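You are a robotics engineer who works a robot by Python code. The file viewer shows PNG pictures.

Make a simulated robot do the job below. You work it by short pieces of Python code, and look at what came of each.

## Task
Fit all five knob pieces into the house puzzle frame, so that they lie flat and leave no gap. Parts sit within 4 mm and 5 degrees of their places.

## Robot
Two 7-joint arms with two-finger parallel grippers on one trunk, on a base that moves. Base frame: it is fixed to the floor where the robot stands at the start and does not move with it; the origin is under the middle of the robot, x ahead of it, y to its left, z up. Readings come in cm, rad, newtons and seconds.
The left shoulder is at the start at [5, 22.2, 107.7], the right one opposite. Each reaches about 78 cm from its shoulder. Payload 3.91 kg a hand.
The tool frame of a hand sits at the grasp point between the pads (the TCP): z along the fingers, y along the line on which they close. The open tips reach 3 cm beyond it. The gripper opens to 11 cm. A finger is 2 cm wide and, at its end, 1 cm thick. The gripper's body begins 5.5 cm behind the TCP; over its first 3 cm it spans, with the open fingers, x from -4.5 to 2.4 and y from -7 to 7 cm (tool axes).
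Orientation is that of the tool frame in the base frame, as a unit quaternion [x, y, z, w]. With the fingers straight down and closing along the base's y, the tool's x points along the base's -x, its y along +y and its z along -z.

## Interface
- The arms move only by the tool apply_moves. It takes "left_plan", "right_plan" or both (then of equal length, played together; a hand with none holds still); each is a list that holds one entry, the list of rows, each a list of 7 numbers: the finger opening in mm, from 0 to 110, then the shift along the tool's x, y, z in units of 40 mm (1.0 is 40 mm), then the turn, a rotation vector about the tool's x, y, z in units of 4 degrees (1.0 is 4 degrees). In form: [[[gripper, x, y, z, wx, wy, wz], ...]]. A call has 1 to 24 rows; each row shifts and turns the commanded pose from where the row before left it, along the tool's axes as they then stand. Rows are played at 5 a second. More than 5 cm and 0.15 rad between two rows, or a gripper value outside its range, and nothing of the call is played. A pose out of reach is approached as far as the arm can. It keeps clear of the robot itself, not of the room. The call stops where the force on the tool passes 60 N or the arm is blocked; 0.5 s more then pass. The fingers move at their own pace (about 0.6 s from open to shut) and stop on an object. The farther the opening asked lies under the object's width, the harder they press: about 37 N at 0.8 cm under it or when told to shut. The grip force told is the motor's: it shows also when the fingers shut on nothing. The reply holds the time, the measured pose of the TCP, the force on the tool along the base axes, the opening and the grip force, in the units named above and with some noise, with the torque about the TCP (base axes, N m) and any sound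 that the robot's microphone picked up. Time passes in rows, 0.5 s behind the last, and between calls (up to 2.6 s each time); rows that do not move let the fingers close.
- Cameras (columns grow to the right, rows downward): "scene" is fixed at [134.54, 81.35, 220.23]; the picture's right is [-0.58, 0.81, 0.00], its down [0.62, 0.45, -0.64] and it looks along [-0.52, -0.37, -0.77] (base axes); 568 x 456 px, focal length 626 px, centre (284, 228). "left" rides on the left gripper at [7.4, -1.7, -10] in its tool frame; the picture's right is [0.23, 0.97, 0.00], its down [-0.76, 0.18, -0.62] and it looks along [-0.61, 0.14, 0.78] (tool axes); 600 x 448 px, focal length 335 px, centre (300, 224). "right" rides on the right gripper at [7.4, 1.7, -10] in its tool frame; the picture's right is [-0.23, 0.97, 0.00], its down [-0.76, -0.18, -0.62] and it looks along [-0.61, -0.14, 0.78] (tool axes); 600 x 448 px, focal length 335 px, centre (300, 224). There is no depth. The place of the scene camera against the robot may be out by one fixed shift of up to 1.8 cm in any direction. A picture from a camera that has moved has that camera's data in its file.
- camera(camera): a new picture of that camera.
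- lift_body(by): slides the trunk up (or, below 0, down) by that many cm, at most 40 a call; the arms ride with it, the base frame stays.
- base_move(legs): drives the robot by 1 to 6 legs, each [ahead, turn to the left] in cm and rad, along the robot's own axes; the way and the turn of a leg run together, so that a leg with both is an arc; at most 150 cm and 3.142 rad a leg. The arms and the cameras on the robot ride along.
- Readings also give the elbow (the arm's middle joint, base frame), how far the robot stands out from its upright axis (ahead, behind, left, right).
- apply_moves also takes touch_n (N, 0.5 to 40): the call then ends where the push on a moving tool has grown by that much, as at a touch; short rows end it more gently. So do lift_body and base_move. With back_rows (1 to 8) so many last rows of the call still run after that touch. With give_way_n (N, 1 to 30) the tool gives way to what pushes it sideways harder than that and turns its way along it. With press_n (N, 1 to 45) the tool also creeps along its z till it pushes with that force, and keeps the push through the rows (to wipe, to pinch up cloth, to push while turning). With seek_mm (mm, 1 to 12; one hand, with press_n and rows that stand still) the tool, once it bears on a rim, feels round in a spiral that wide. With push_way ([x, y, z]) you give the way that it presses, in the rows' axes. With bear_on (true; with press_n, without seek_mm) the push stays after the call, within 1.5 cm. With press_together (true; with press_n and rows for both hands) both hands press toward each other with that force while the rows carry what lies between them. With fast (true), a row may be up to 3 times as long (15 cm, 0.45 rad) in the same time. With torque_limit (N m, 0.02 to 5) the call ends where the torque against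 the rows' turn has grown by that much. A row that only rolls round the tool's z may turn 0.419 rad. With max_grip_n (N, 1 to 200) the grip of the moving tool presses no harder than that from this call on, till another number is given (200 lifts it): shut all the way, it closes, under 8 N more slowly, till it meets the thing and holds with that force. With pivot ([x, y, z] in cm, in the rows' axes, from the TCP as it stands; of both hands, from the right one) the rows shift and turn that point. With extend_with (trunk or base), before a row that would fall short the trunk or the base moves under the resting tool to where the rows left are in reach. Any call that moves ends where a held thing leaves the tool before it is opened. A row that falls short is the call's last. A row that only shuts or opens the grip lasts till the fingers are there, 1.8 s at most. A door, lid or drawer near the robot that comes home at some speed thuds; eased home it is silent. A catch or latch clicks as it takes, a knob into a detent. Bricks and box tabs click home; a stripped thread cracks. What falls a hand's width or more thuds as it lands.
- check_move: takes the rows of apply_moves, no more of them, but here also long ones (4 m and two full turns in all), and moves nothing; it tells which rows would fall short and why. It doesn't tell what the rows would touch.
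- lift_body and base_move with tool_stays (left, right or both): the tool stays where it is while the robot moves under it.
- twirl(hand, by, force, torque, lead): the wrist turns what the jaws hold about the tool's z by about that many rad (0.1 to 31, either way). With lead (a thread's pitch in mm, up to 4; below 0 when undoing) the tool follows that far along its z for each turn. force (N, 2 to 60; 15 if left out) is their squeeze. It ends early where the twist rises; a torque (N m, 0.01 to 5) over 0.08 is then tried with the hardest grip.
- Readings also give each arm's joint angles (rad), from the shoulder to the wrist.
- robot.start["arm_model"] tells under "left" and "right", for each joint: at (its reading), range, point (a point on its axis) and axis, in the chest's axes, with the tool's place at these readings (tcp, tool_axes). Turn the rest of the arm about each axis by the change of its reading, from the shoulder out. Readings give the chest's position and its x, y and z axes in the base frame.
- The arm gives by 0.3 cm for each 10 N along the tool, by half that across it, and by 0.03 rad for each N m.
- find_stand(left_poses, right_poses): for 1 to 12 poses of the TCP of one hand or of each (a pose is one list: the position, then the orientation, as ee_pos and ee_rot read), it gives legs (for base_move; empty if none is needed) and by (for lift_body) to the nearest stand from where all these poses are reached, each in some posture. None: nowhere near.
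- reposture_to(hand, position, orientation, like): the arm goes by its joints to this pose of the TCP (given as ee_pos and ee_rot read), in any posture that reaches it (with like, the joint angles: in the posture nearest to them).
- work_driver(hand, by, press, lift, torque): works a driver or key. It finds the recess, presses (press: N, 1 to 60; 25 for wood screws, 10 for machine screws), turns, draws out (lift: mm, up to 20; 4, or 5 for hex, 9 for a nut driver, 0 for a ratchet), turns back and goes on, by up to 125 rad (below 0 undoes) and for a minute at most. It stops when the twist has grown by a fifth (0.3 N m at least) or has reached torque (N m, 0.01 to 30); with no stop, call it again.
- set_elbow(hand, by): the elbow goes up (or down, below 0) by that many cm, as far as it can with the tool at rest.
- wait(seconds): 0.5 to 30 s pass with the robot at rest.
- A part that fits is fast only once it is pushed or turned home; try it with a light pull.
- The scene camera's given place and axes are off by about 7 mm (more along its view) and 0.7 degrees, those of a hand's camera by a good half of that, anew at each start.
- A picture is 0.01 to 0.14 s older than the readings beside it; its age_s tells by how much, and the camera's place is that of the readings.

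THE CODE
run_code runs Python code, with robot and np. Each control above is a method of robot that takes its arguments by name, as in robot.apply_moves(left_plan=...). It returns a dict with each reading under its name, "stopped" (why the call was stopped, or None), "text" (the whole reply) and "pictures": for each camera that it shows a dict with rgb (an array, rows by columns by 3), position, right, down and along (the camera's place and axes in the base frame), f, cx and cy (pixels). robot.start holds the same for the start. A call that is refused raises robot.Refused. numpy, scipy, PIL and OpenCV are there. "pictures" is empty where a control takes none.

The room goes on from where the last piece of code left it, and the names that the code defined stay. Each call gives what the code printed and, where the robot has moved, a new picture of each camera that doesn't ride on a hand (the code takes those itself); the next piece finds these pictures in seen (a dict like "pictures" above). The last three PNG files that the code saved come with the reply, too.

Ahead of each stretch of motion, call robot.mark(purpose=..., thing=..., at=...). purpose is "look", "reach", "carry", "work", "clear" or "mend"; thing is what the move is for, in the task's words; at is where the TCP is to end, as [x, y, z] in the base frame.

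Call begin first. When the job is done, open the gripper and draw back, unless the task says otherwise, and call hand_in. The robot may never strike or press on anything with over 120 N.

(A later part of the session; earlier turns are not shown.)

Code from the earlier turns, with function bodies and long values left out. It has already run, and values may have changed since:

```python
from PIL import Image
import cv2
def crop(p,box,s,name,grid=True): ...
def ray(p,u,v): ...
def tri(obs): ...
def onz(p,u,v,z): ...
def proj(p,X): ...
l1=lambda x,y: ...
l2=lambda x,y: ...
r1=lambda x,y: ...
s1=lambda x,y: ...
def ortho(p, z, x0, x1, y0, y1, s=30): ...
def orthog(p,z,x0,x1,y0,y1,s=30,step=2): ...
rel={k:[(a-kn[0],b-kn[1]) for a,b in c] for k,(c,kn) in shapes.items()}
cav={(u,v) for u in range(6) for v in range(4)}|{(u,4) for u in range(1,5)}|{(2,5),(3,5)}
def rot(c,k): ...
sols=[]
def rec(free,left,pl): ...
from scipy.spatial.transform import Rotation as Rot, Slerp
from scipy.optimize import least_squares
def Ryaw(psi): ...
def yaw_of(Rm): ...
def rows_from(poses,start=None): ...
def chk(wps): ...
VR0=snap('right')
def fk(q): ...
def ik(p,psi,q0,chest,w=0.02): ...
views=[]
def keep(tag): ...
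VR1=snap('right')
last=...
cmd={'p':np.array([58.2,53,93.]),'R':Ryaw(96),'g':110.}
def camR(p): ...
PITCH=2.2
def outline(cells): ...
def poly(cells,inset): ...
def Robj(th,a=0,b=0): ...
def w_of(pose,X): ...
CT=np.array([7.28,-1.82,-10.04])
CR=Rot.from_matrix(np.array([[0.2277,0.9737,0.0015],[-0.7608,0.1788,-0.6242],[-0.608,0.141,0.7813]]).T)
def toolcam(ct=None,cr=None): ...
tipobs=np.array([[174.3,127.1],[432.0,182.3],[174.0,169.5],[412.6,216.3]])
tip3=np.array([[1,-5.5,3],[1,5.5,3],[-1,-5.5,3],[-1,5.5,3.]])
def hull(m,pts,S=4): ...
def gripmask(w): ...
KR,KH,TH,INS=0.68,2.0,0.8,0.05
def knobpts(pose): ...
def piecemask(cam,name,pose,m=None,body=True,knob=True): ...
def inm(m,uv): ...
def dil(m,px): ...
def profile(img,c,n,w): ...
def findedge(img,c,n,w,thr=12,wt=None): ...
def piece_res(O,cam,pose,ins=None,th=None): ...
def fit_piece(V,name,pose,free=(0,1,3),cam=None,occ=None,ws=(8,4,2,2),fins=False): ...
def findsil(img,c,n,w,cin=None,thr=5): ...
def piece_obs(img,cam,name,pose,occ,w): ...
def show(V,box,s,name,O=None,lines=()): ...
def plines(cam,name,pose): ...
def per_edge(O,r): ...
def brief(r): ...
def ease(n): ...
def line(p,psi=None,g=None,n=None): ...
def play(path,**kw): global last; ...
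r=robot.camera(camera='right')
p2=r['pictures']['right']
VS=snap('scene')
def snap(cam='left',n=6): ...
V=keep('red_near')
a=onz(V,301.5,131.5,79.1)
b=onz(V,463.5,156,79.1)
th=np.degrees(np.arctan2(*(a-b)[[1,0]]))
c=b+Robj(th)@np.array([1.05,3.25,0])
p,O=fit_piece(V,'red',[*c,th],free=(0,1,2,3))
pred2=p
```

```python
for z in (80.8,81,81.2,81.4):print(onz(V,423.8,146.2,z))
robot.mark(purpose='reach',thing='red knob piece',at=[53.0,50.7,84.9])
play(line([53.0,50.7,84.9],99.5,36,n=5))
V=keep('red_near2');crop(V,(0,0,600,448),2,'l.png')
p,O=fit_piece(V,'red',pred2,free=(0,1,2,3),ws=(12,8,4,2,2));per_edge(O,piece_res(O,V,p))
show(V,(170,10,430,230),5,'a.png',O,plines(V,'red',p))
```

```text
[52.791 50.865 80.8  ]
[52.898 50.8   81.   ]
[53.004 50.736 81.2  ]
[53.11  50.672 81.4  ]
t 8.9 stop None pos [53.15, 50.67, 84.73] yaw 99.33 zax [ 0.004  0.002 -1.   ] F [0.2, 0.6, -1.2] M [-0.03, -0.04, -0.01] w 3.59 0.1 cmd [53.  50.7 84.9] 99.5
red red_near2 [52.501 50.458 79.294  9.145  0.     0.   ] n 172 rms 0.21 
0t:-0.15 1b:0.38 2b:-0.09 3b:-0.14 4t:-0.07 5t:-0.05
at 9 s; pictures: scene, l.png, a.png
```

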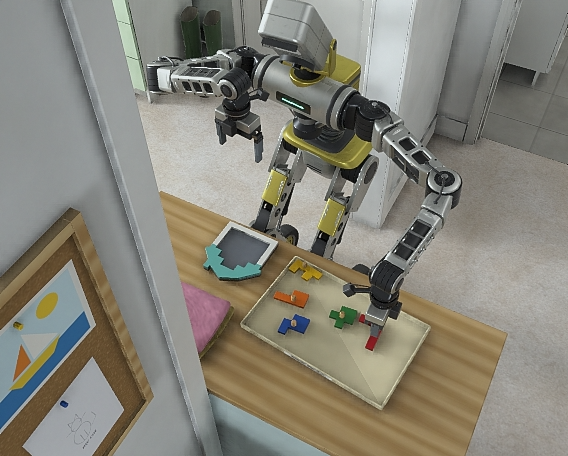

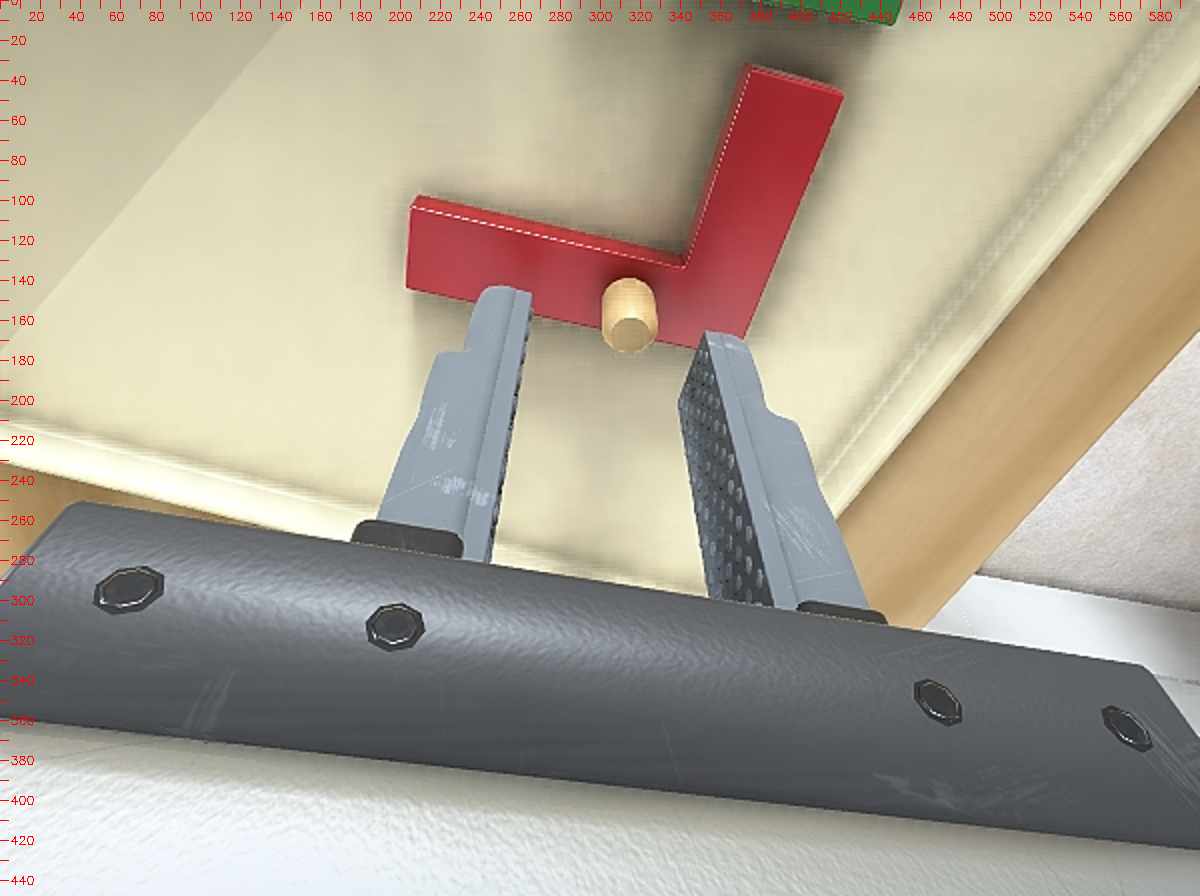

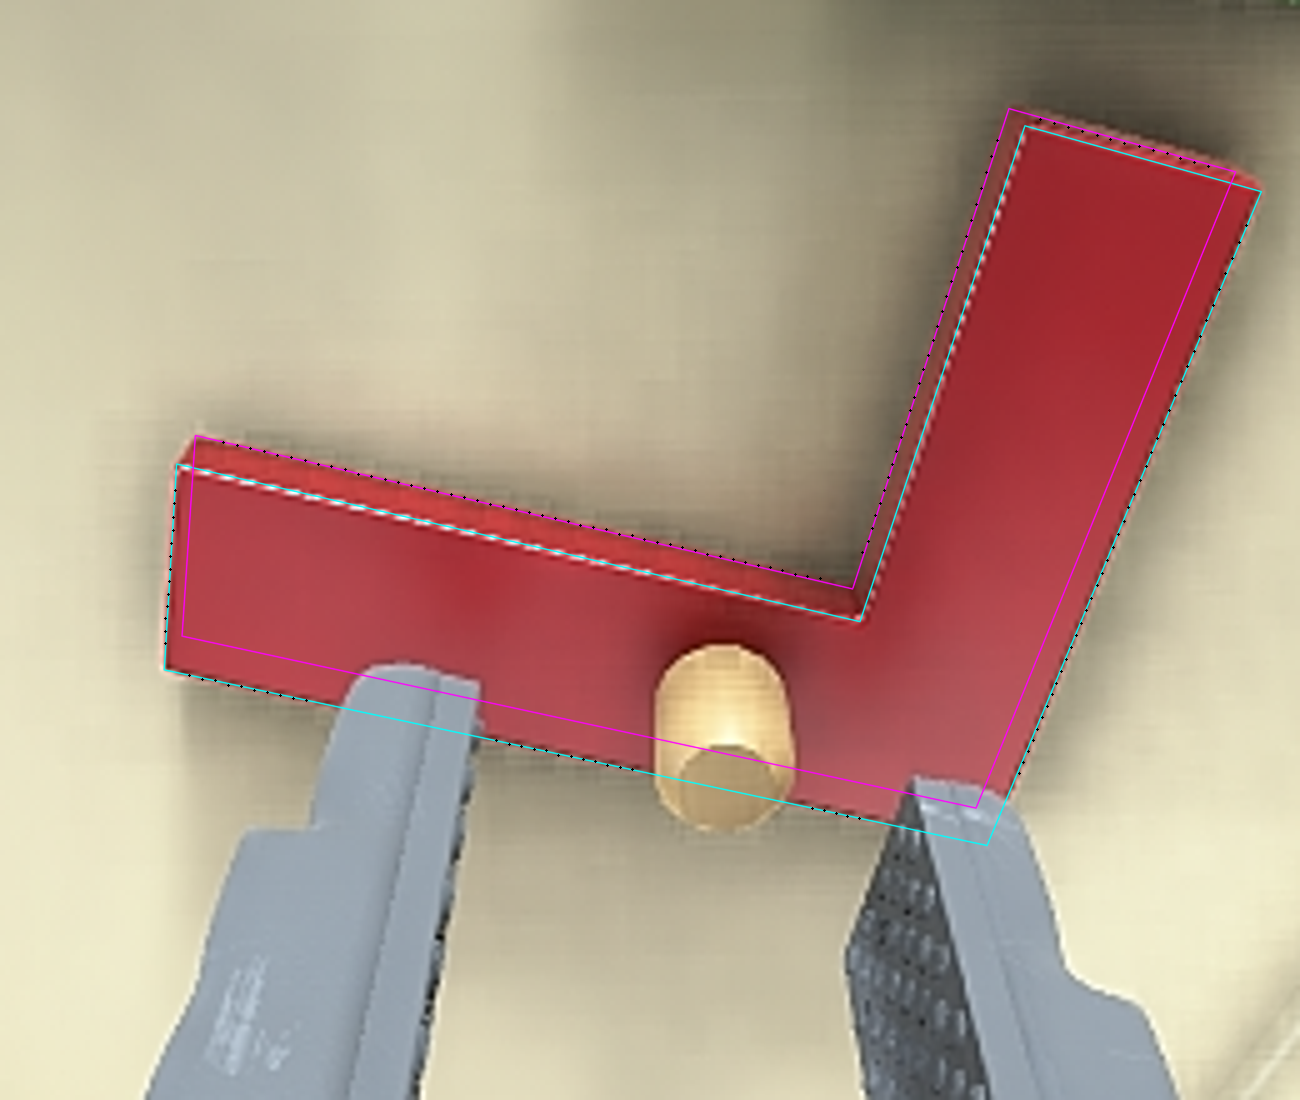

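```python
tipobs2=np.r_[tipobs,[[265.8,146.4],[352.9,165.7],[338.8,201.6]]];tip32=np.r_[tip3,[[1,-1.795,3],[1,1.795,3],[-1,1.795,3]]]
def ft(x): return np.r_[(proj(toolcam(CT+x[:3],Rot.from_rotvec(np.radians(x[3:]))*CR),tip32)-tipobs2).ravel()/0.3,x[3:]/0.25]
s=least_squares(ft,np.zeros(6));print(s.x,s.fun)
CT1=CT+s.x[:3];CR1=Rot.from_rotvec(np.radians(s.x[3:]))*CR;TIPCAM=toolcam(CT1,CR1)
def wcam(p,Rt,ct=None,cr=None):
    return toolcam(p+Rt.apply(CT1 if ct is None else ct),Rt*(cr or CR1))
c=wcam(*V['cmd']);p,O=fit_piece(V,'red',p,free=(0,1,2,3),cam=c,ws=(12,8,4,2,2));print('tool frame',cmd['R'].inv().apply(p[:3]-cmd['p']))
p6,O=fit_piece(V,'red',p,free=range(6),cam=c,ws=(2,2))
for v in views: print(v['tag'],v['ee']-v['cmd'][0],v['position']-v['cmd'][1].apply(CT)-v['cmd'][0],np.degrees((Rot.from_quat(v['q'])*v['cmd'][1].inv()).as_rotvec()),np.degrees((Rot.from_matrix(camR(v))*CR.inv()*v['cmd'][1].inv()).as_rotvec()))
```

```text
[ 0.03  -0.04   0.5    0.03  -0.561  0.033] [-1.082 -1.767  1.684 -1.549  0.6    2.473  0.112  2.253  5.979  0.608
 -3.882 -3.769 -3.769  2.28   0.12  -2.245  0.13 ]
red red_near2 [52.497 50.676 78.945  9.316  0.     0.   ] n 173 rms 0.23 
tool frame [-0.06   0.5    5.955]
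red red_near2 [52.493 50.661 78.967  9.184  1.161  0.14 ] n 171 rms 0.21 
afterdrive [ 7.43 -0.07  0.06] [ 7.39  0.12 -0.06] [0.    0.115 0.   ] [0.045 0.092 0.059]
red_hover [-0.02 -0.02 -0.07] [0.039 0.05  0.01 ] [-0.247  0.068  0.162] [-0.281  0.054  0.073]
red_near [ 0.06  0.06 -0.16] [ 0.001  0.022 -0.19 ] [-0.17   0.154  0.253] [-0.262  0.093  0.023]
red_near2 [ 0.15 -0.03 -0.17] [-0.027 -0.11  -0.09 ] [ 0.101 -0.236 -0.168] [ 0.06  -0.15  -0.184]
at 9 s; pictures: none, as the robot has not moved
```

```python
def ft(x): return np.r_[(proj(toolcam(CT+x[:3],Rot.from_rotvec(np.radians(x[3:6]))*CR),tip32+np.sign(tip32)*[x[7],x[6],0])-tipobs2).ravel()/0.3,x[3:6]/0.25]
s=least_squares(ft,np.zeros(8));print(s.x,s.fun)
CT1=CT+s.x[:3];CR1=Rot.from_rotvec(np.radians(s.x[3:6]))*CR;TIPCAM=toolcam(CT1,CR1)
c=wcam(*V['cmd']);p,O=fit_piece(V,'red',p,free=(0,1,2,3),cam=c,ws=(12,8,4,2,2));pred2=p.copy()
tg=p[:3]+[0,0,3.35];print(tg)
assert 82.2<tg[2]<82.7
robot.mark(purpose='reach',thing='red knob piece',at=tg.tolist())
path=line(tg,99.3,36,n=4);path+=[(tg,99.3,3)]
play(path)
V=keep('red_grip');crop(V,(0,0,600,448),2,'l.png')
c=wcam(*V['cmd']);p,O=fit_piece(V,'red',pred2,free=(0,1,2,3),cam=c,ws=(12,8,4,2,2));per_edge(O,piece_res(O,c,p))
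show(V,(160,20,440,240),5,'a.png',O,plines(c,'red',p))
```

```text
[ 0.051 -0.087  0.19  -0.004 -0.064 -0.038  0.099 -0.017] [-0.627 -0.259 -0.779 -0.081  0.418 -0.48   0.294  0.217  0.204  0.992
 -0.409 -1.211  1.028  0.887 -0.015 -0.254 -0.152]
red red_near2 [52.549 50.518 79.202  9.332  0.     0.   ] n 171 rms 0.22 
[52.549 50.518 82.552]
t 10.4 stop None pos [52.69, 50.46, 82.43] yaw 99.24 zax [ 0.001  0.002 -1.   ] F [-0.1, 0.0, 0.1] M [0.0, -0.03, 0.02] w 1.18 28.8 cmd [52.549 50.518 82.552] 99.3
red red_grip [52.545 50.525 79.216  9.177  0.     0.   ] n 167 rms 0.38 
0t:-0.34 1b:0.77 2b:-0.26 3b:-0.15 4t:-0.07 5t:-0.05
at 10 s; pictures: scene, l.png, a.png
```

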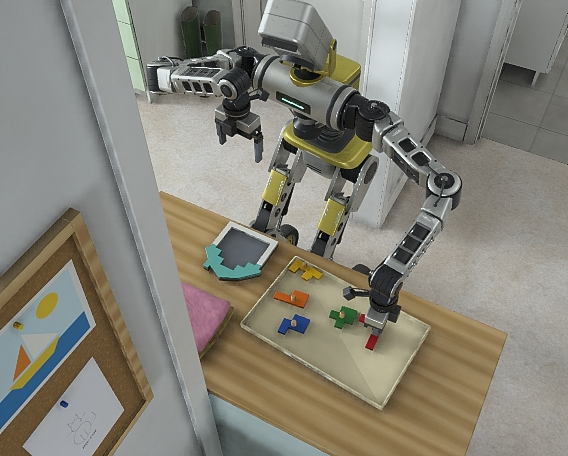

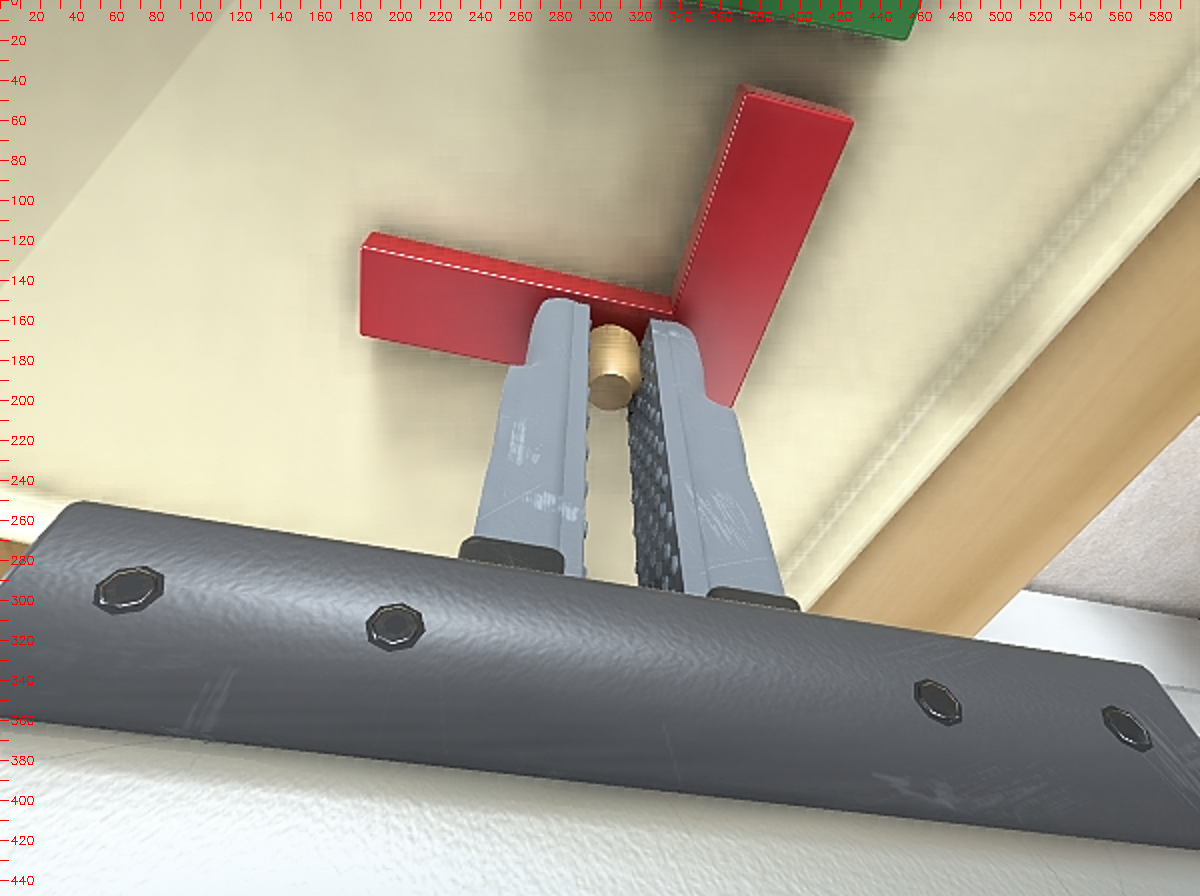

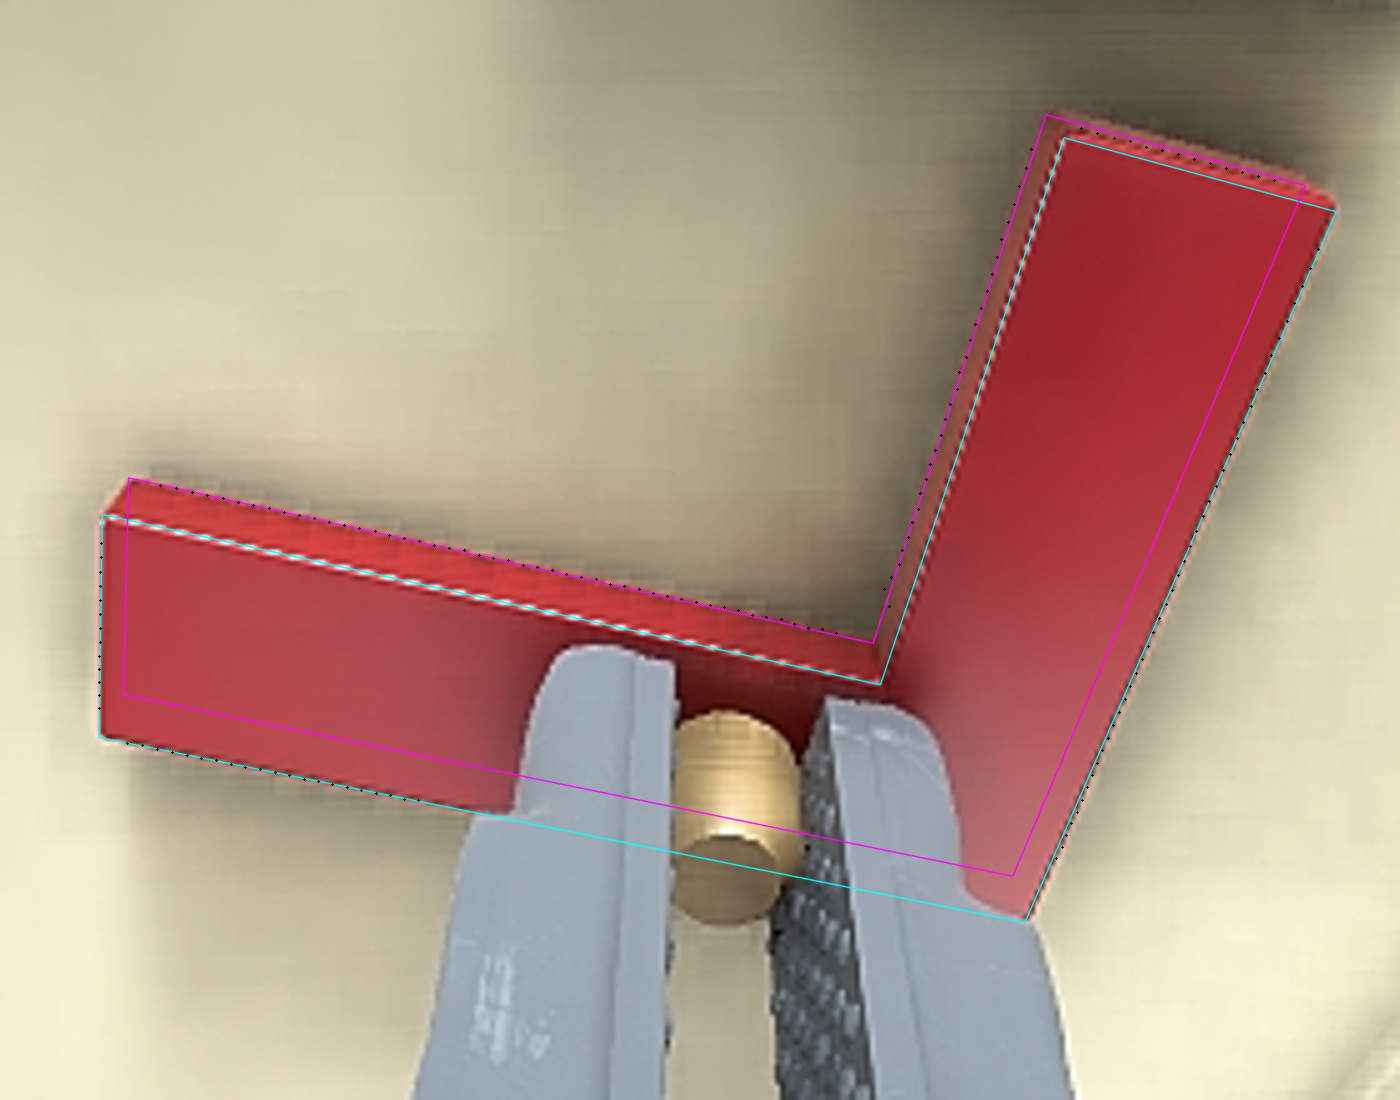

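```python
def ss(x): x=np.clip(x,0,1);return 0.5-0.5*np.cos(np.pi*x)
def trap(x,a=0.25):
    x=np.clip(x,0,1);v=1/(1-a)
    return np.where(x<a,v*x*x/(2*a),np.where(x>1-a,1-v*(1-x)**2/(2*a),v*(x-a/2)))
def arc(p,psi,ztop,g=None,up=3,down=1,g0=None):
    # rise first, glide over at ztop, sink at the end
    p=np.array(p,float);g=cmd['g'] if g is None else g;p0=cmd['p'];a0=cmd['psi']
    m=int(max(4,np.ceil(np.linalg.norm((p-p0)[:2])/3.0),np.ceil(abs(psi-a0)/6.2)));n=up+m+down;out=[]
    for i in range(1,n+1):
        h=float(trap((i-up)/m));q=p0+(p-p0)*h
        q[2]=p0[2]+(ztop-p0[2])*ss(i/(up+2))+(p[2]-ztop)*ss((i-(n-down-3))/(down+3))
        out.append((q,a0+(psi-a0)*h,(cmd['g'] if g0 is None else g0) if i<=up else g))
    return out
held=dict(name='red',pose=p.copy(),cmd=V['cmd'])
FR=np.array([47.24,9.86,79.6,7.4,0,0])
sol=sols[0]
def goal(name,FR_=None):
    F=FR if FR_ is None else FR_;k,o,_=sol[name];return np.r_[w_of(F,[o[0]*PITCH,o[1]*PITCH,0]),F[3]+((k*90+180)%360-180),F[4],F[5]]
g=goal('red');print(g)
path=arc([g[0],g[1],86.0],cmd['psi']+g[3]-p[3],87.5)
for q in path:print(q)
n=len(path);e=np.diff(np.r_[0,ease(n)])
rrows=[[110,7/4*float(x),-2/4*float(x),0,0,0,0] for x in e]
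r=robot.check_move(left_plan=[rows_from([(p_,Ryaw(a),g_) for p_,a,g_ in path])],right_plan=[rrows]);print(r['text'])
if 'fall short' not in r['text']:
    robot.mark(purpose='carry',thing='red knob piece',at=path[-1][0].tolist())
    play(path,right_plan=[rrows]);print(last['text'])
    V=keep('red_over');crop(V,(0,0,600,448),2,'l.png')
```

```text
[49.422 10.143 79.6    7.4    0.     0.   ]
(array([52.549, 50.518, 83.024]), np.float64(99.3), 3)
(array([52.549, 50.518, 84.261]), np.float64(99.3), 3)
(array([52.549, 50.518, 85.79 ]), np.float64(99.3), 3)
(array([52.507, 49.969, 87.027]), np.float64(99.27582397734488), 3)
(array([52.379, 48.321, 87.5  ]), np.float64(99.20329590937955), 3)
(array([52.166, 45.574, 87.5  ]), np.float64(99.08241579610399), 3)
(array([51.879, 41.866, 87.5  ]), np.float64(98.91922764318197), 3)
(array([51.581, 38.021, 87.5  ]), np.float64(98.74999548459618), 3)
(array([51.283, 34.176, 87.5  ]), np.float64(98.5807633260104), 3)
(array([50.986, 30.331, 87.5  ]), np.float64(98.41153116742461), 3)
(array([50.688, 26.485, 87.5  ]), np.float64(98.24229900883881), 3)
(array([50.39, 22.64, 87.5 ]), np.float64(98.07306685025303), 3)
(array([50.092, 18.795, 87.5  ]), np.float64(97.90383469166724), 3)
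(array([49.805, 15.087, 87.5  ]), np.float64(97.74064653874522), 3)
(array([49.592, 12.341, 87.28 ]), np.float64(97.61976642546966), 3)
(array([49.464, 10.693, 86.75 ]), np.float64(97.54723835750433), 3)
(array([49.422, 10.143, 86.22 ]), np.float64(97.52306233484921), 3)
(array([49.422, 10.143, 86.   ]), np.float64(97.52306233484921), 3)
every row is in reach
t 14.3 stop None pos [49.36, 10.19, 85.89] yaw 97.46 zax [ 0.001  0.002 -1.   ] F [0.9, 0.0, 0.0] M [0.02, -0.03, 0.02] w 1.18 27.9 cmd [49.422 10.143 86.   ] 97.52306233484921
t: 14.3
left_ee_pos: [49.36, 10.19, 85.89]
left_ee_rot: [0.752, -0.66, 0.0, -0.001]
left_force: [0.9, 0.0, 0.0]
left_moment: [0.02, -0.03, 0.02]
left_width: 1.18
left_grip_force: 27.9
left_joint angles: [1.632, 0.569, -1.719, 1.827, -1.552, 1.447, -0.188]
left_elbow: [38.52, 36.69, 108.5]
right_ee_pos: [34.59, -2.81, 109.2]
right_ee_rot: [0.0, 1.0, 0.001, 0.0]
right_force: [0.7, -0.2, -0.5]
right_moment: [0.01, 0.03, 0.02]
right_width: 11.0
right_grip_force: 0.0
right_joint angles: [2.107, 0.363, -1.337, 1.95, -0.939, 1.742, -1.436]
right_elbow: [36.69, -31.1, 122.34]
left joints allow a turn about the tool's z of: [2.793, -3.142]
right joints allow a turn about the tool's z of: [5.061, -1.745]
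trunk travel left (down, up): [-31.9, 16.4]
robot x, y, heading: [7.66, 0.06, 0.002]
stands out: [47.8, 29.3, 42.7, 36.8]
chest position: [7.57, -0.0, 107.21]
chest axes: [[1.0, 0.0, 0.0], [0.0, 1.0, -0.0001], [0.0, 0.0001, 1.0]]
at 14 s; pictures: scene, l.png
```

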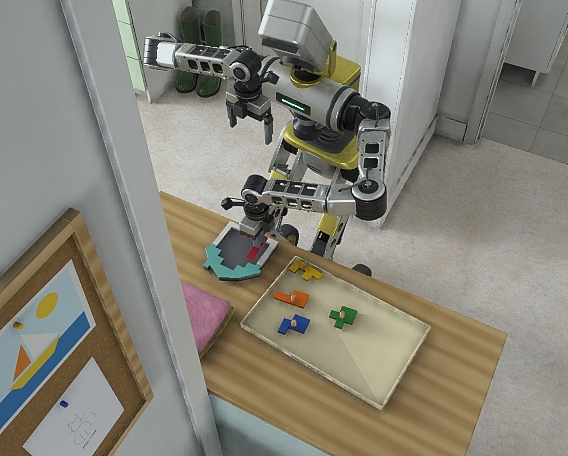

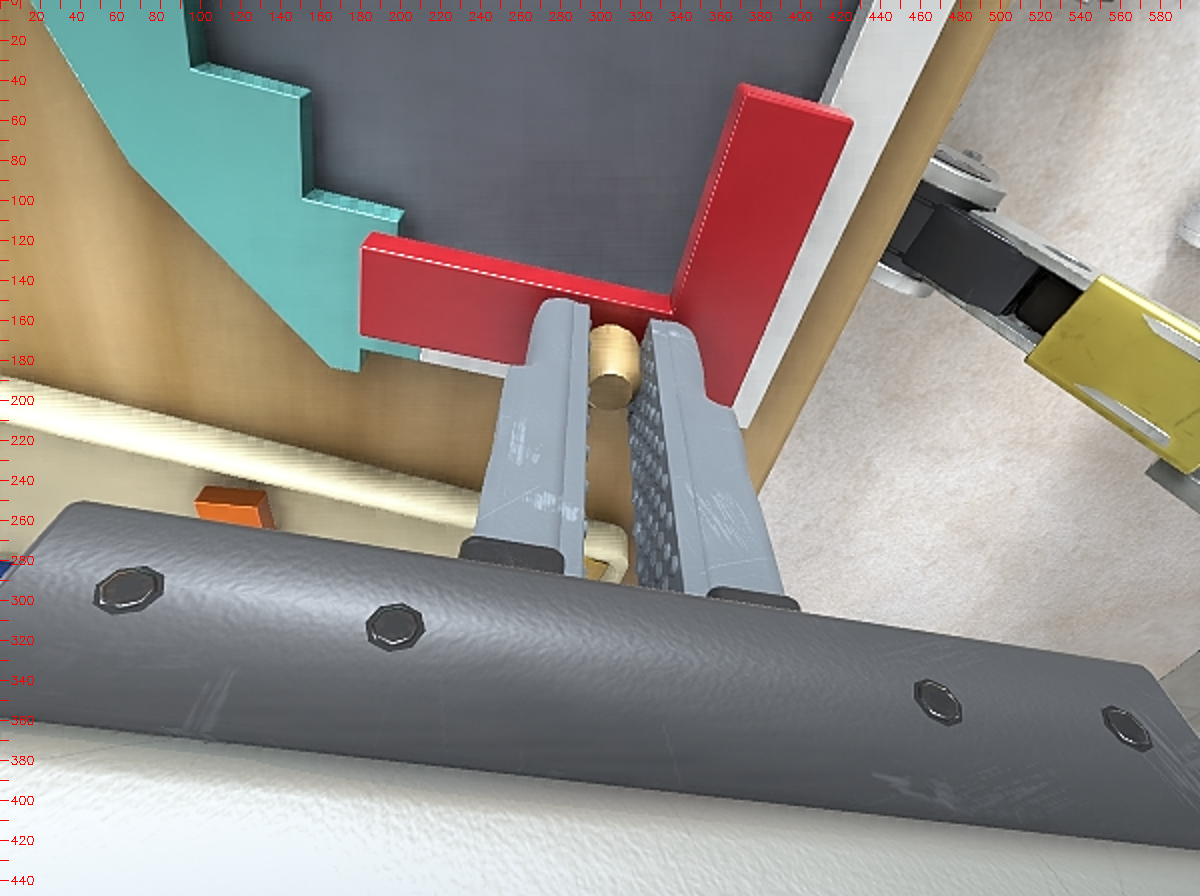

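```python
crop(V,(10,0,250,200),6,'a.png');crop(V,(320,0,500,230),5,'b.png')
def frame_ortho(V,cam,F,s=50,z=0,box=(-4.5,15.5,-3.6,17)):
    us=np.arange(box[0],box[1],1/s)+.5/s;vs=np.arange(box[3],box[2],-1/s)-.5/s;U,Vv=np.meshgrid(us,vs)
    uv=proj(cam,w_of(F,np.stack([U,Vv,z+0*U],-1)))
    a=cv2.remap(V['rgb'],(uv[...,0]-.5).astype(np.float32),(uv[...,1]-.5).astype(np.float32),cv2.INTER_CUBIC)
    pl=poly(cav,0);pp=np.c_[(pl[:,0]-box[0])*s,(box[3]-pl[:,1])*s]-.5
    cv2.polylines(a,[np.round(pp*16).astype(np.int32)],True,(255,255,0),1,cv2.LINE_AA,4)
    for u in range(int(box[0]),int(box[1])+1):X=int((u-box[0])*s);cv2.line(a,(X,0),(X,8),(255,0,0),1);cv2.putText(a,str(u),(X-5,20),0,0.4,(255,0,0),1)
    for v in range(int(box[2]),int(box[3])+1):Y=int((box[3]-v)*s);cv2.line(a,(0,Y),(8,Y),(255,0,0),1);cv2.putText(a,str(v),(10,Y+4),0,0.4,(255,0,0),1)
    return a
c=wcam(*V['cmd'])
Image.fromarray(np.hstack([frame_ortho(V,c,FR,40),frame_ortho(VR0,VR0,FR,40)])).save('c.png')
```

```text
at 14 s; pictures: a.png, b.png, c.png
```

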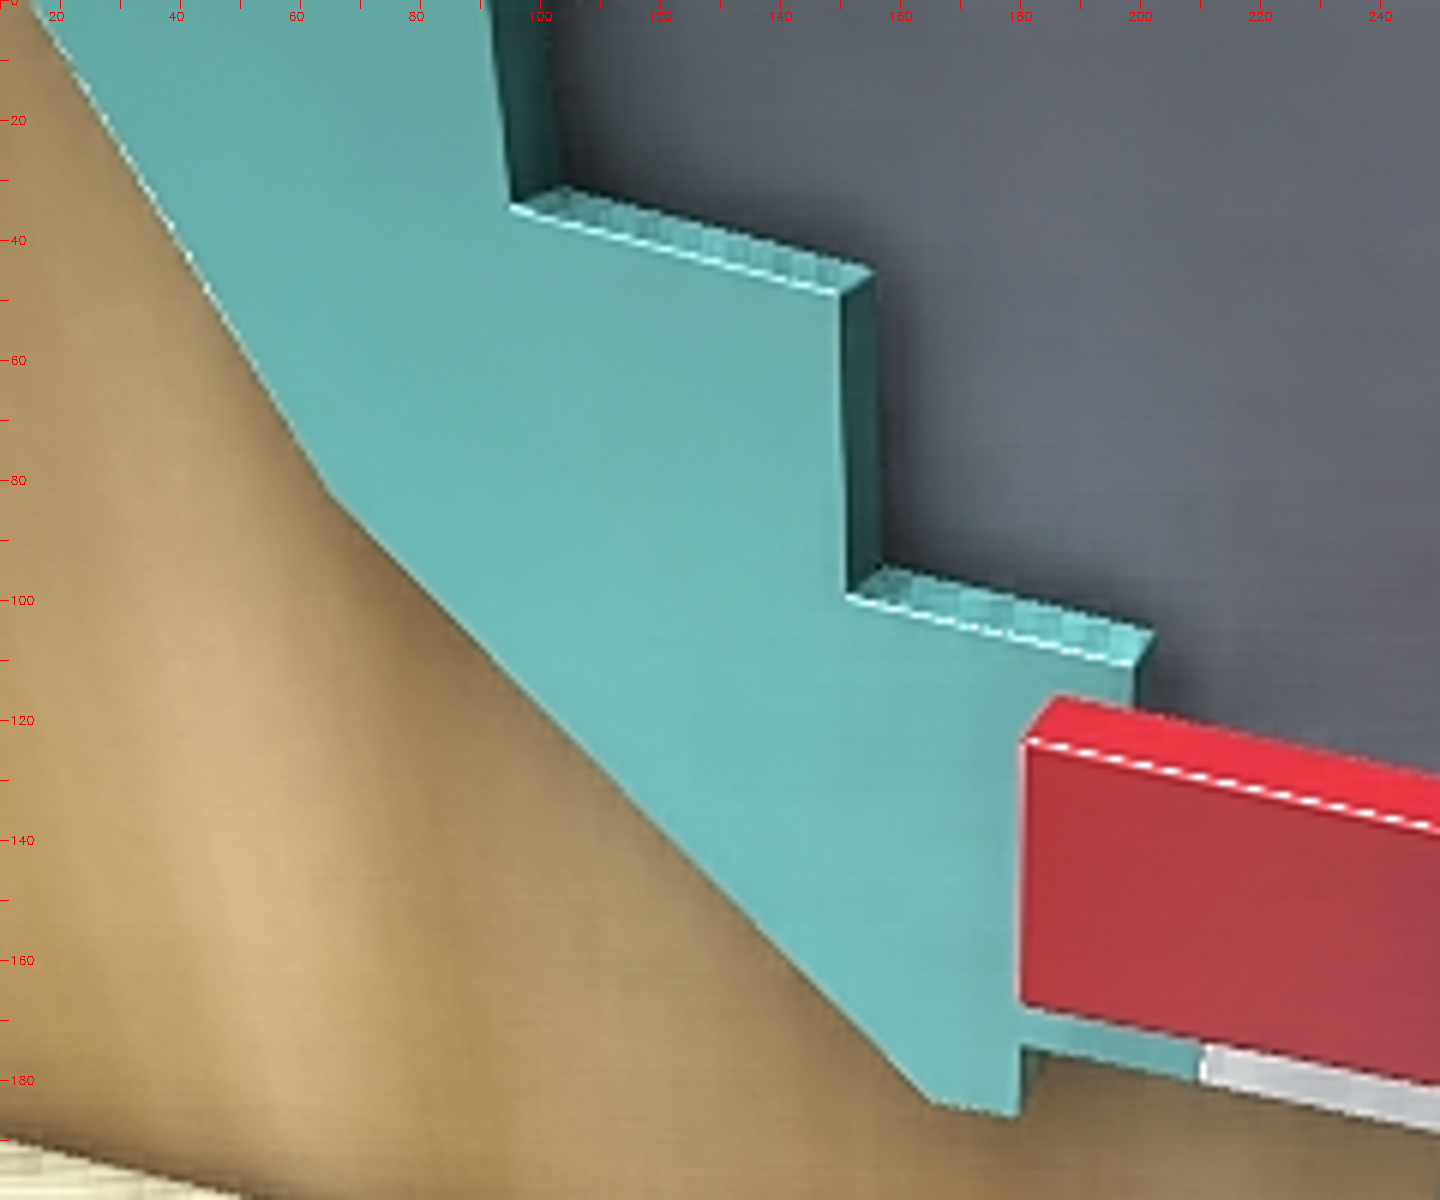

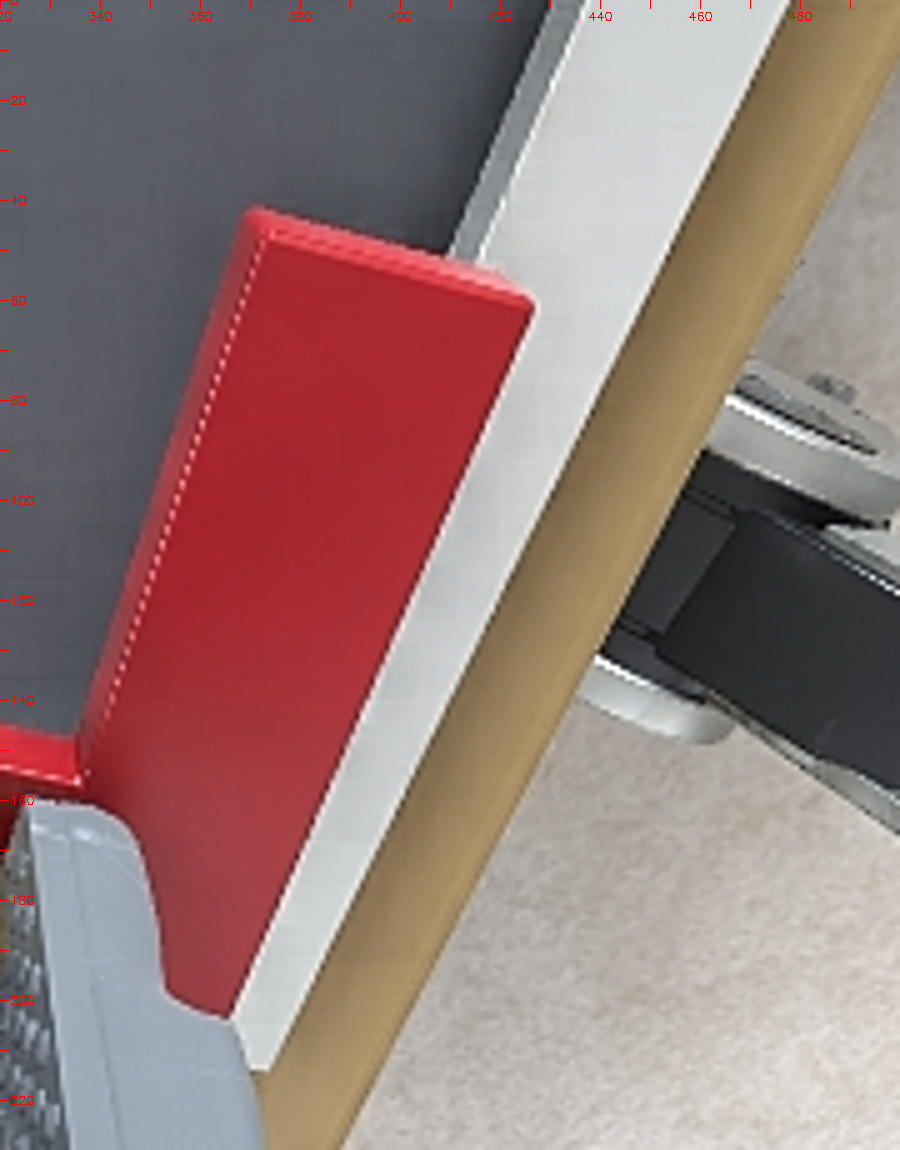

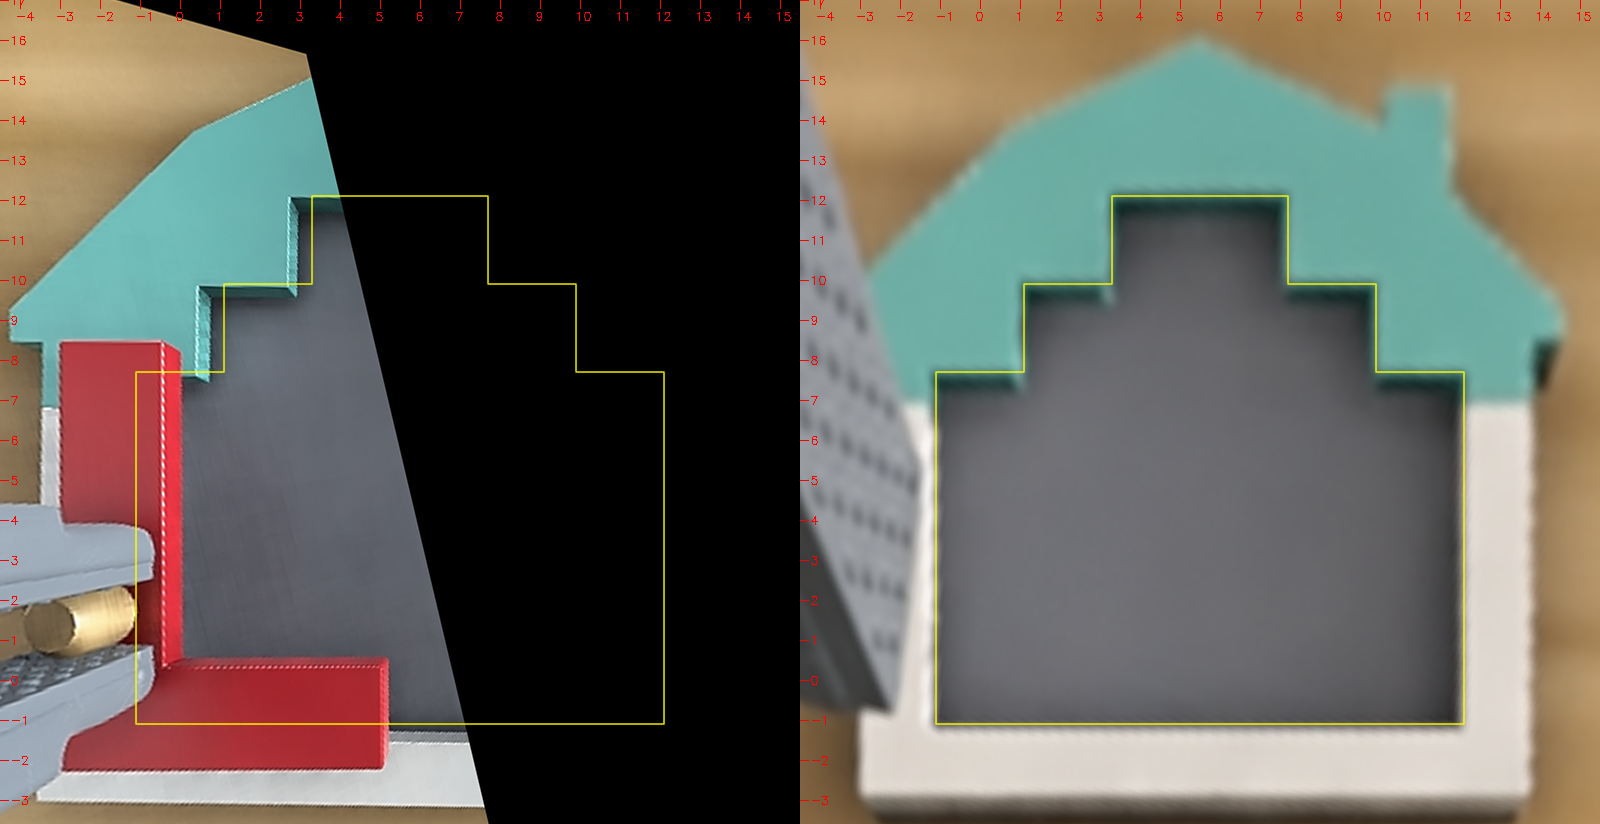

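```python
FP=np.array([0.08,1.85,0.8,0.8,8.45,9.25,0.7,13.6,16.1]) # clearance, rim, depth, eave, v1, v2, um, vm, apex
def fsegs(fp):
    CL,WB,D,e,v1,v2,um,vm,va=fp;S=[]
    v=poly(cav,-CL)
    for i in range(len(v)):
        S.append((np.r_[v[i],0],np.r_[v[(i+1)%len(v)],0],'in'))
    for i in range(len(v)):
        S.append((np.r_[v[i],-D],np.r_[v[(i+1)%len(v)],-D],'floor'))
    l=-1.1-WB
    left=[(5.5,va),(um,vm),(l-e,v2),(l-e,v1),(l,v1),(l,l)]
    o=left+[(11-a,b) for a,b in left[::-1]]
    for i in range(len(o)-1):
        A,B=np.r_[o[i],0],np.r_[o[i+1],0]
        if i==9:B=A+(B-A)*0.62
        if i==10:A=A+(B-A)*0.12
        S.append((A,B,'out'))
    return S
def frame_obs(V,cam,F,occ,w,fp=None,floor=True):
    fp=FP if fp is None else fp;img=V['f32'];oc=dil(occ,2.5);O=[]
    cl=Robj(*F[3:6]).T@(cam['position']-F[:3]);S=fsegs(fp)
    hole=np.zeros_like(occ);cv2.fillPoly(hole,[np.round(proj(cam,w_of(F,[s[0] for s in S[:12]]))*4-.5).astype(np.int32)],1)
    for i,(A,B,kind) in enumerate(S):
        Ln=np.linalg.norm(B-A);d=(B-A)/Ln;n=np.array([d[1],-d[0],0])*(1 if kind=='out' else -1)
        facing=(cl-A)@n>0
        if kind=='floor' and not(facing and floor):continue
        for t in np.arange(0.25,Ln-0.24,0.16)/Ln:
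            X=A+(B-A)*t;c,c2,c3,c4=proj(cam,w_of(F,[X,X+d*.05,X+n*.05,X-[0,0,fp[2]]]))
            tt=(c2-c)/np.linalg.norm(c2-c);ni=np.array([tt[1],-tt[0]]);ni*=np.sign(ni@(c3-c));ww=abs((c4-c)@ni)
            if inm(oc,c) or inm(oc,c+ni*w*.7) or inm(oc,c-ni*w*.7):continue
            if kind=='floor' and (ww<4 or not inm(hole,c+ni*2+tt*2) or not inm(hole,c+ni*2-tt*2)):continue
            if facing and kind!='floor':
                ts,pr=profile(img,c,ni,w);lum=pr.mean(1)
                if lum[(ts>0)&(ts<max(ww,1.5))].min()>0.72*lum[ts<-1].mean():continue
                if ww<3 and pr[0,1]>pr[0,0]*1.25 and V.get('close',True):continue
                e=findedge(img,c,ni,w,10,-np.ones(3)/3**.5)
            else:e=findedge(img,c,ni,w,10)
            if e is not None:O.append(np.r_[t,0,0,0,kind=='floor',c+e*ni,ni,i])
    return np.array(O)
def frame_res(O,cam,F,fp=None):
    S=fsegs(FP if fp is None else fp);A=np.array([s[0] for s in S])[O[:,9].astype(int)];B=np.array([s[1] for s in S])[O[:,9].astype(int)]
    return ((proj(cam,w_of(F,A+(B-A)*O[:,:1]))-O[:,5:7])*O[:,7:9]).sum(1)
def flines(cam,F,fp=None): return [(proj(cam,w_of(F,[A,B])),(255,255,0) if k!='floor' else (255,0,255)) for A,B,k in fsegs(FP if fp is None else fp)]
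def fit_frame(V,cam,F,occ,free=(0,1,2,3),ws=(4,3,2,1.5),ffree=(),floor=True,sig=0.3):
    F=np.array(F,float);fp=FP.copy();free=list(free);ffree=list(ffree)
    for w in ws:
        O=frame_obs(V,cam,F,occ,w,fp,floor and w<=2)
        def f(x):
            q=F.copy();q[free]=x[:len(free)];g=fp.copy();g[ffree]=x[len(free):];return np.r_[frame_res(O,cam,q,g),(g-FP)[ffree]/sig]
        s=least_squares(f,np.r_[F[free],fp[ffree]],loss='soft_l1',f_scale=0.3);F[free]=s.x[:len(free)];fp[ffree]=s.x[len(free):]
    print('frame',V.get('tag'),F,'n',len(O),'rms %.2f'%np.sqrt(np.mean(s.fun**2)),fp if ffree else '');return F,O,fp
c=wcam(*V['cmd'])
def carried(h,cm):
    p0,R0_=h['cmd'];p1,R1=cm;D=R1*R0_.inv();q=h['pose'].copy();q[:3]=p1+D.apply(q[:3]-p0);q[3]+=np.degrees(D.as_rotvec()[2]);q[4:6]=D.apply([q[4],q[5],0])[:2];return q
ph,Oh=fit_piece(V,'red',carried(held,V['cmd']),free=(0,1,2,3),cam=c,ws=(4,2,2));per_edge(Oh,piece_res(Oh,c,ph))
occ=piecemask(c,'red',ph,gripmask(V['w']))
px=np.array([[95,34.5],[149.9,48.8],[150.9,99.3],[198.9,110.8],[373.3,214.2]]);X=np.array([[3.22,12.18,0],[3.22,9.98,0],[1.02,9.98,0],[1.02,7.78,0],[-2.95,-2.95,0]])
s=least_squares(lambda x:(proj(c,w_of(np.r_[x,0,0],X))-px).ravel(),FR[:4]);print(s.x,s.fun)
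F,O,fp=fit_frame(V,c,np.r_[s.x,0,0],occ,ffree=range(9));per_edge(O,frame_res(O,c,F,fp))
show(V,(10,0,490,230),3,'a.png',O,flines(c,F,fp))
```

```text
red red_over [49.404 10.148 82.662  7.57   0.     0.   ] n 167 rms 0.39 
0t:-0.00 1b:1.01 2b:0.11 3b:0.03 4t:-0.25 5t:0.15
[47.036 10.459 79.638  6.809] [ 1.021  0.81  -0.478  0.226  0.007 -0.733 -1.137 -1.186  0.623  0.947]
frame red_over [46.965 10.418 79.995  6.624  0.     0.   ] n 216 rms 0.13 [ 0.024  1.591  0.754  0.821  8.504  9.288  0.903 13.689 15.893]
0t:0.02 6t:0.01 7t:-0.22 8t:0.03 9t:-0.49 12b:-0.01 19b:-0.00 20b:0.04 21b:0.03 24t:0.00 25t:0.02 26t:0.01 27t:-0.02 28t:-0.03 29t:0.01
at 14 s; pictures: a.png
```

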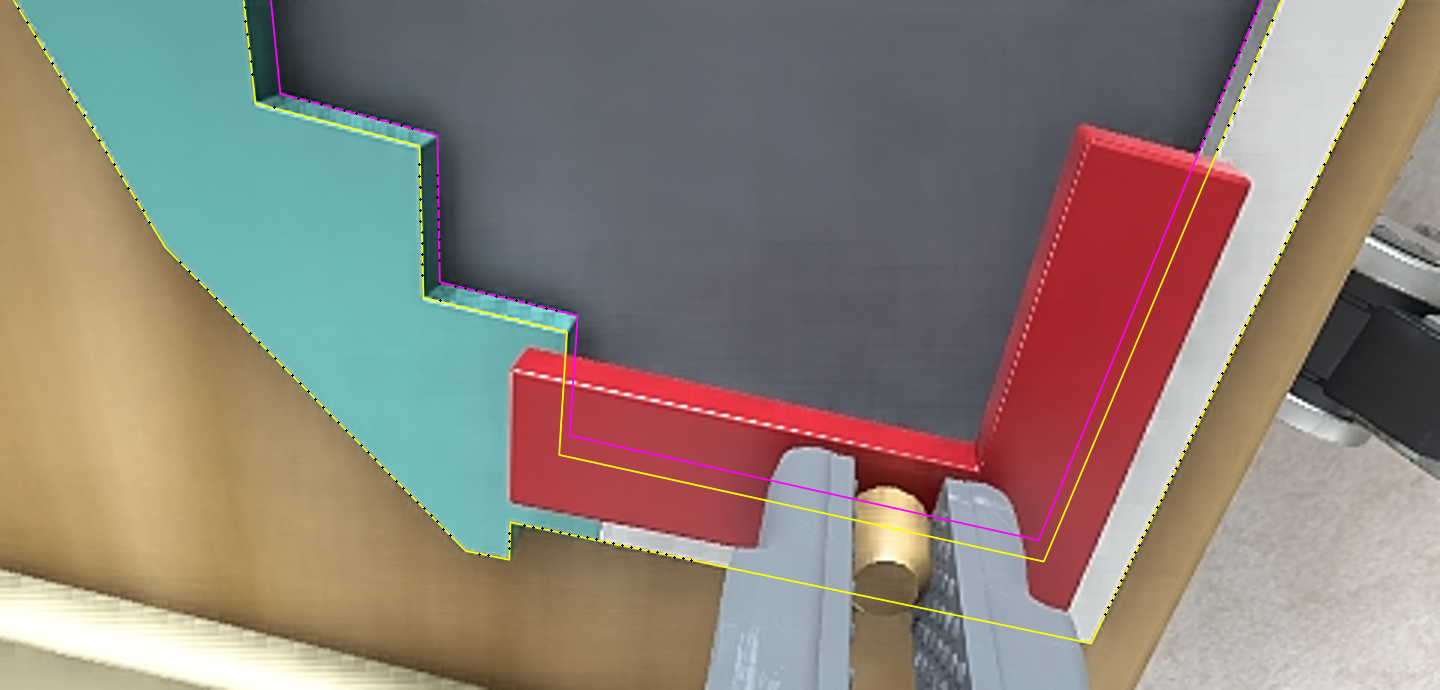

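```python
def piece_obs(img,cam,name,pose,occ,w):
    v0=poly(rel[name],0);own=piecemask(cam,name,pose,knob=False);oc=dil(piecemask(cam,name,pose,occ.copy(),body=False),2.5);O=[]
    Rm=Robj(*pose[3:6]);cl=Rm.T@(cam['position']-np.array(pose[:3]))
    mm=((own>0)&(oc==0))[2::4,2::4];cin=np.median(img[mm],0)
    for i in range(len(v0)):
        a,b=v0[i],v0[(i+1)%len(v0)];Ln=np.linalg.norm(b-a);d=(b-a)/Ln;n=np.array([d[1],-d[0]]);bot=float((cl[:2]-a)@n>0)
        for t in np.arange(0.3,Ln-0.29,0.13):
            x=a+d*t;X=np.r_[x-INS*n,-TH*bot];c,c2,c3=proj(cam,w_of(pose,[X,X+np.r_[d,0]*.05,X+np.r_[n,0]*.05]))
            tt=(c2-c)/np.linalg.norm(c2-c);ni=np.array([tt[1],-tt[0]]);ni*=np.sign(ni@(c3-c))
            if inm(oc,c) or inm(oc,c+ni*w*.7) or inm(oc,c-ni*w*.7) or inm(own,c+ni*1.5) or inm(own,c+ni*(w+2)) or inm(own,c+ni*1.5+2*tt) or inm(own,c+ni*1.5-2*tt):continue
            e=findsil(img,c,ni,w,cin) if w>=2 else findedge(img,c,ni,w,14)
            if e is not None:O.append(np.r_[x,n,bot,c+e*ni,ni,i])
    return np.array(O)
import matplotlib;matplotlib.use('Agg')
```

```text
Traceback (most recent call last):
  File "code25", line 14, in <module>
    import matplotlib;matplotlib.use('Agg')
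    ^^^^^^^^^^^^^^^^^
ModuleNotFoundError: No module named 'matplotlib'
at 14 s; pictures: none, as the robot has not moved
```

```python
def strip(V,cam,name,pose):
    v=poly(rel[name],INS);cl=Robj(*pose[3:6]).T@(cam['position']-pose[:3]);oc=dil(piecemask(cam,name,pose,gripmask(V['w']),body=False),3);out=[]
    for i in range(len(v)):
        a,b=v[i],v[(i+1)%len(v)];Ln=np.linalg.norm(b-a);d=(b-a)/Ln;n=np.array([d[1],-d[0]]);bot=float((cl[:2]-a)@n>0);prs=[]
        for t in np.arange(0.3,Ln-0.29,0.07):
            X=np.r_[a+d*t,-TH*bot];c,c2,c3=proj(cam,w_of(pose,[X,X+np.r_[d,0]*.05,X+np.r_[n,0]*.05]))
            tt=(c2-c)/np.linalg.norm(c2-c);ni=np.array([tt[1],-tt[0]]);ni*=np.sign(ni@(c3-c))
            if not inm(oc,c):ts,pr=profile(V['f32'],c,ni,6);prs.append(pr)
        im=np.full((260,260,3),255,np.uint8)
        if prs:
            pr=np.mean(prs,0);pr=np.c_[pr,pr@[.299,.587,.114]]
            for k in range(-7,8):cv2.line(im,(130+k*16,0),(130+k*16,260),(120,120,120) if k==0 else (225,225,225),1)
            for k,col in enumerate([(255,0,0),(0,170,0),(0,0,255),(0,0,0)]):cv2.polylines(im,[np.c_[130+ts*16,258-pr[:,k]].astype(np.int32)],False,col,1,cv2.LINE_AA)
        cv2.putText(im,'%d%s'%(i,'b' if bot else 't'),(5,15),0,.5,(0,0,0));out.append(im)
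    return np.hstack(out)
Vg=views[-2];Vn=views[-3]
Image.fromarray(np.vstack([strip(V,c,'red',ph),strip(Vg,wcam(*Vg['cmd']),'red',held['pose']),strip(Vn,wcam(*Vn['cmd']),'red',pred2)])).save('a.png')
for vv,pp in((V,ph),(Vg,held['pose']),(Vn,pred2)):
    cc=wcam(*vv['cmd']);q,O=fit_piece(vv,'red',pp,free=(0,1,2,3),cam=cc,ws=(1.8,1.8),fins=True)
    s=least_squares(lambda x:piece_res(O,cc,np.r_[x[:4],0,0],x[4],x[5]),np.r_[q[:4],INS,TH],loss='soft_l1',f_scale=.3);print(s.x);per_edge(O,s.fun)
    s=least_squares(lambda x:piece_res(O,cc,x[:6],x[6]),np.r_[q[:6],INS],loss='soft_l1',f_scale=.3);print(s.x);per_edge(O,s.fun)
```

```text
red red_over [49.409 10.103 82.683  7.838  0.     0.   ] n 167 rms 0.37 ins 0.046
[49.407 10.106 82.668  7.83   0.041  0.776]
0t:0.02 1b:-0.19 2b:0.02 3b:0.00 4t:0.05 5t:-0.08
[49.41  10.102 82.69   7.81   0.292  0.155  0.046]
0t:0.01 1b:-0.23 2b:-0.02 3b:0.03 4t:0.07 5t:-0.03
red red_grip [52.545 50.47  79.269  9.594  0.     0.   ] n 162 rms 0.15 ins 0.051
[52.541 50.477 79.231  9.567  0.038  0.742]
0t:-0.00 1b:-0.04 2b:-0.01 3b:-0.01 4t:0.02 5t:-0.03
[52.554 50.469 79.287  9.684  0.01   0.49   0.052]
0t:0.02 1b:-0.08 2b:-0.03 3b:0.01 4t:0.04 5t:-0.04
red red_near2 [52.552 50.48  79.25   9.637  0.     0.   ] n 170 rms 0.19 ins 0.049
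[52.552 50.48  79.247  9.635  0.048  0.796]
0t:0.02 1b:-0.20 2b:0.01 3b:0.02 4t:0.16 5t:-0.08
[52.555 50.475 79.264  9.635  0.412  0.32   0.049]
0t:0.05 1b:-0.19 2b:0.03 3b:0.01 4t:0.15 5t:-0.08
at 14 s; pictures: a.png
```

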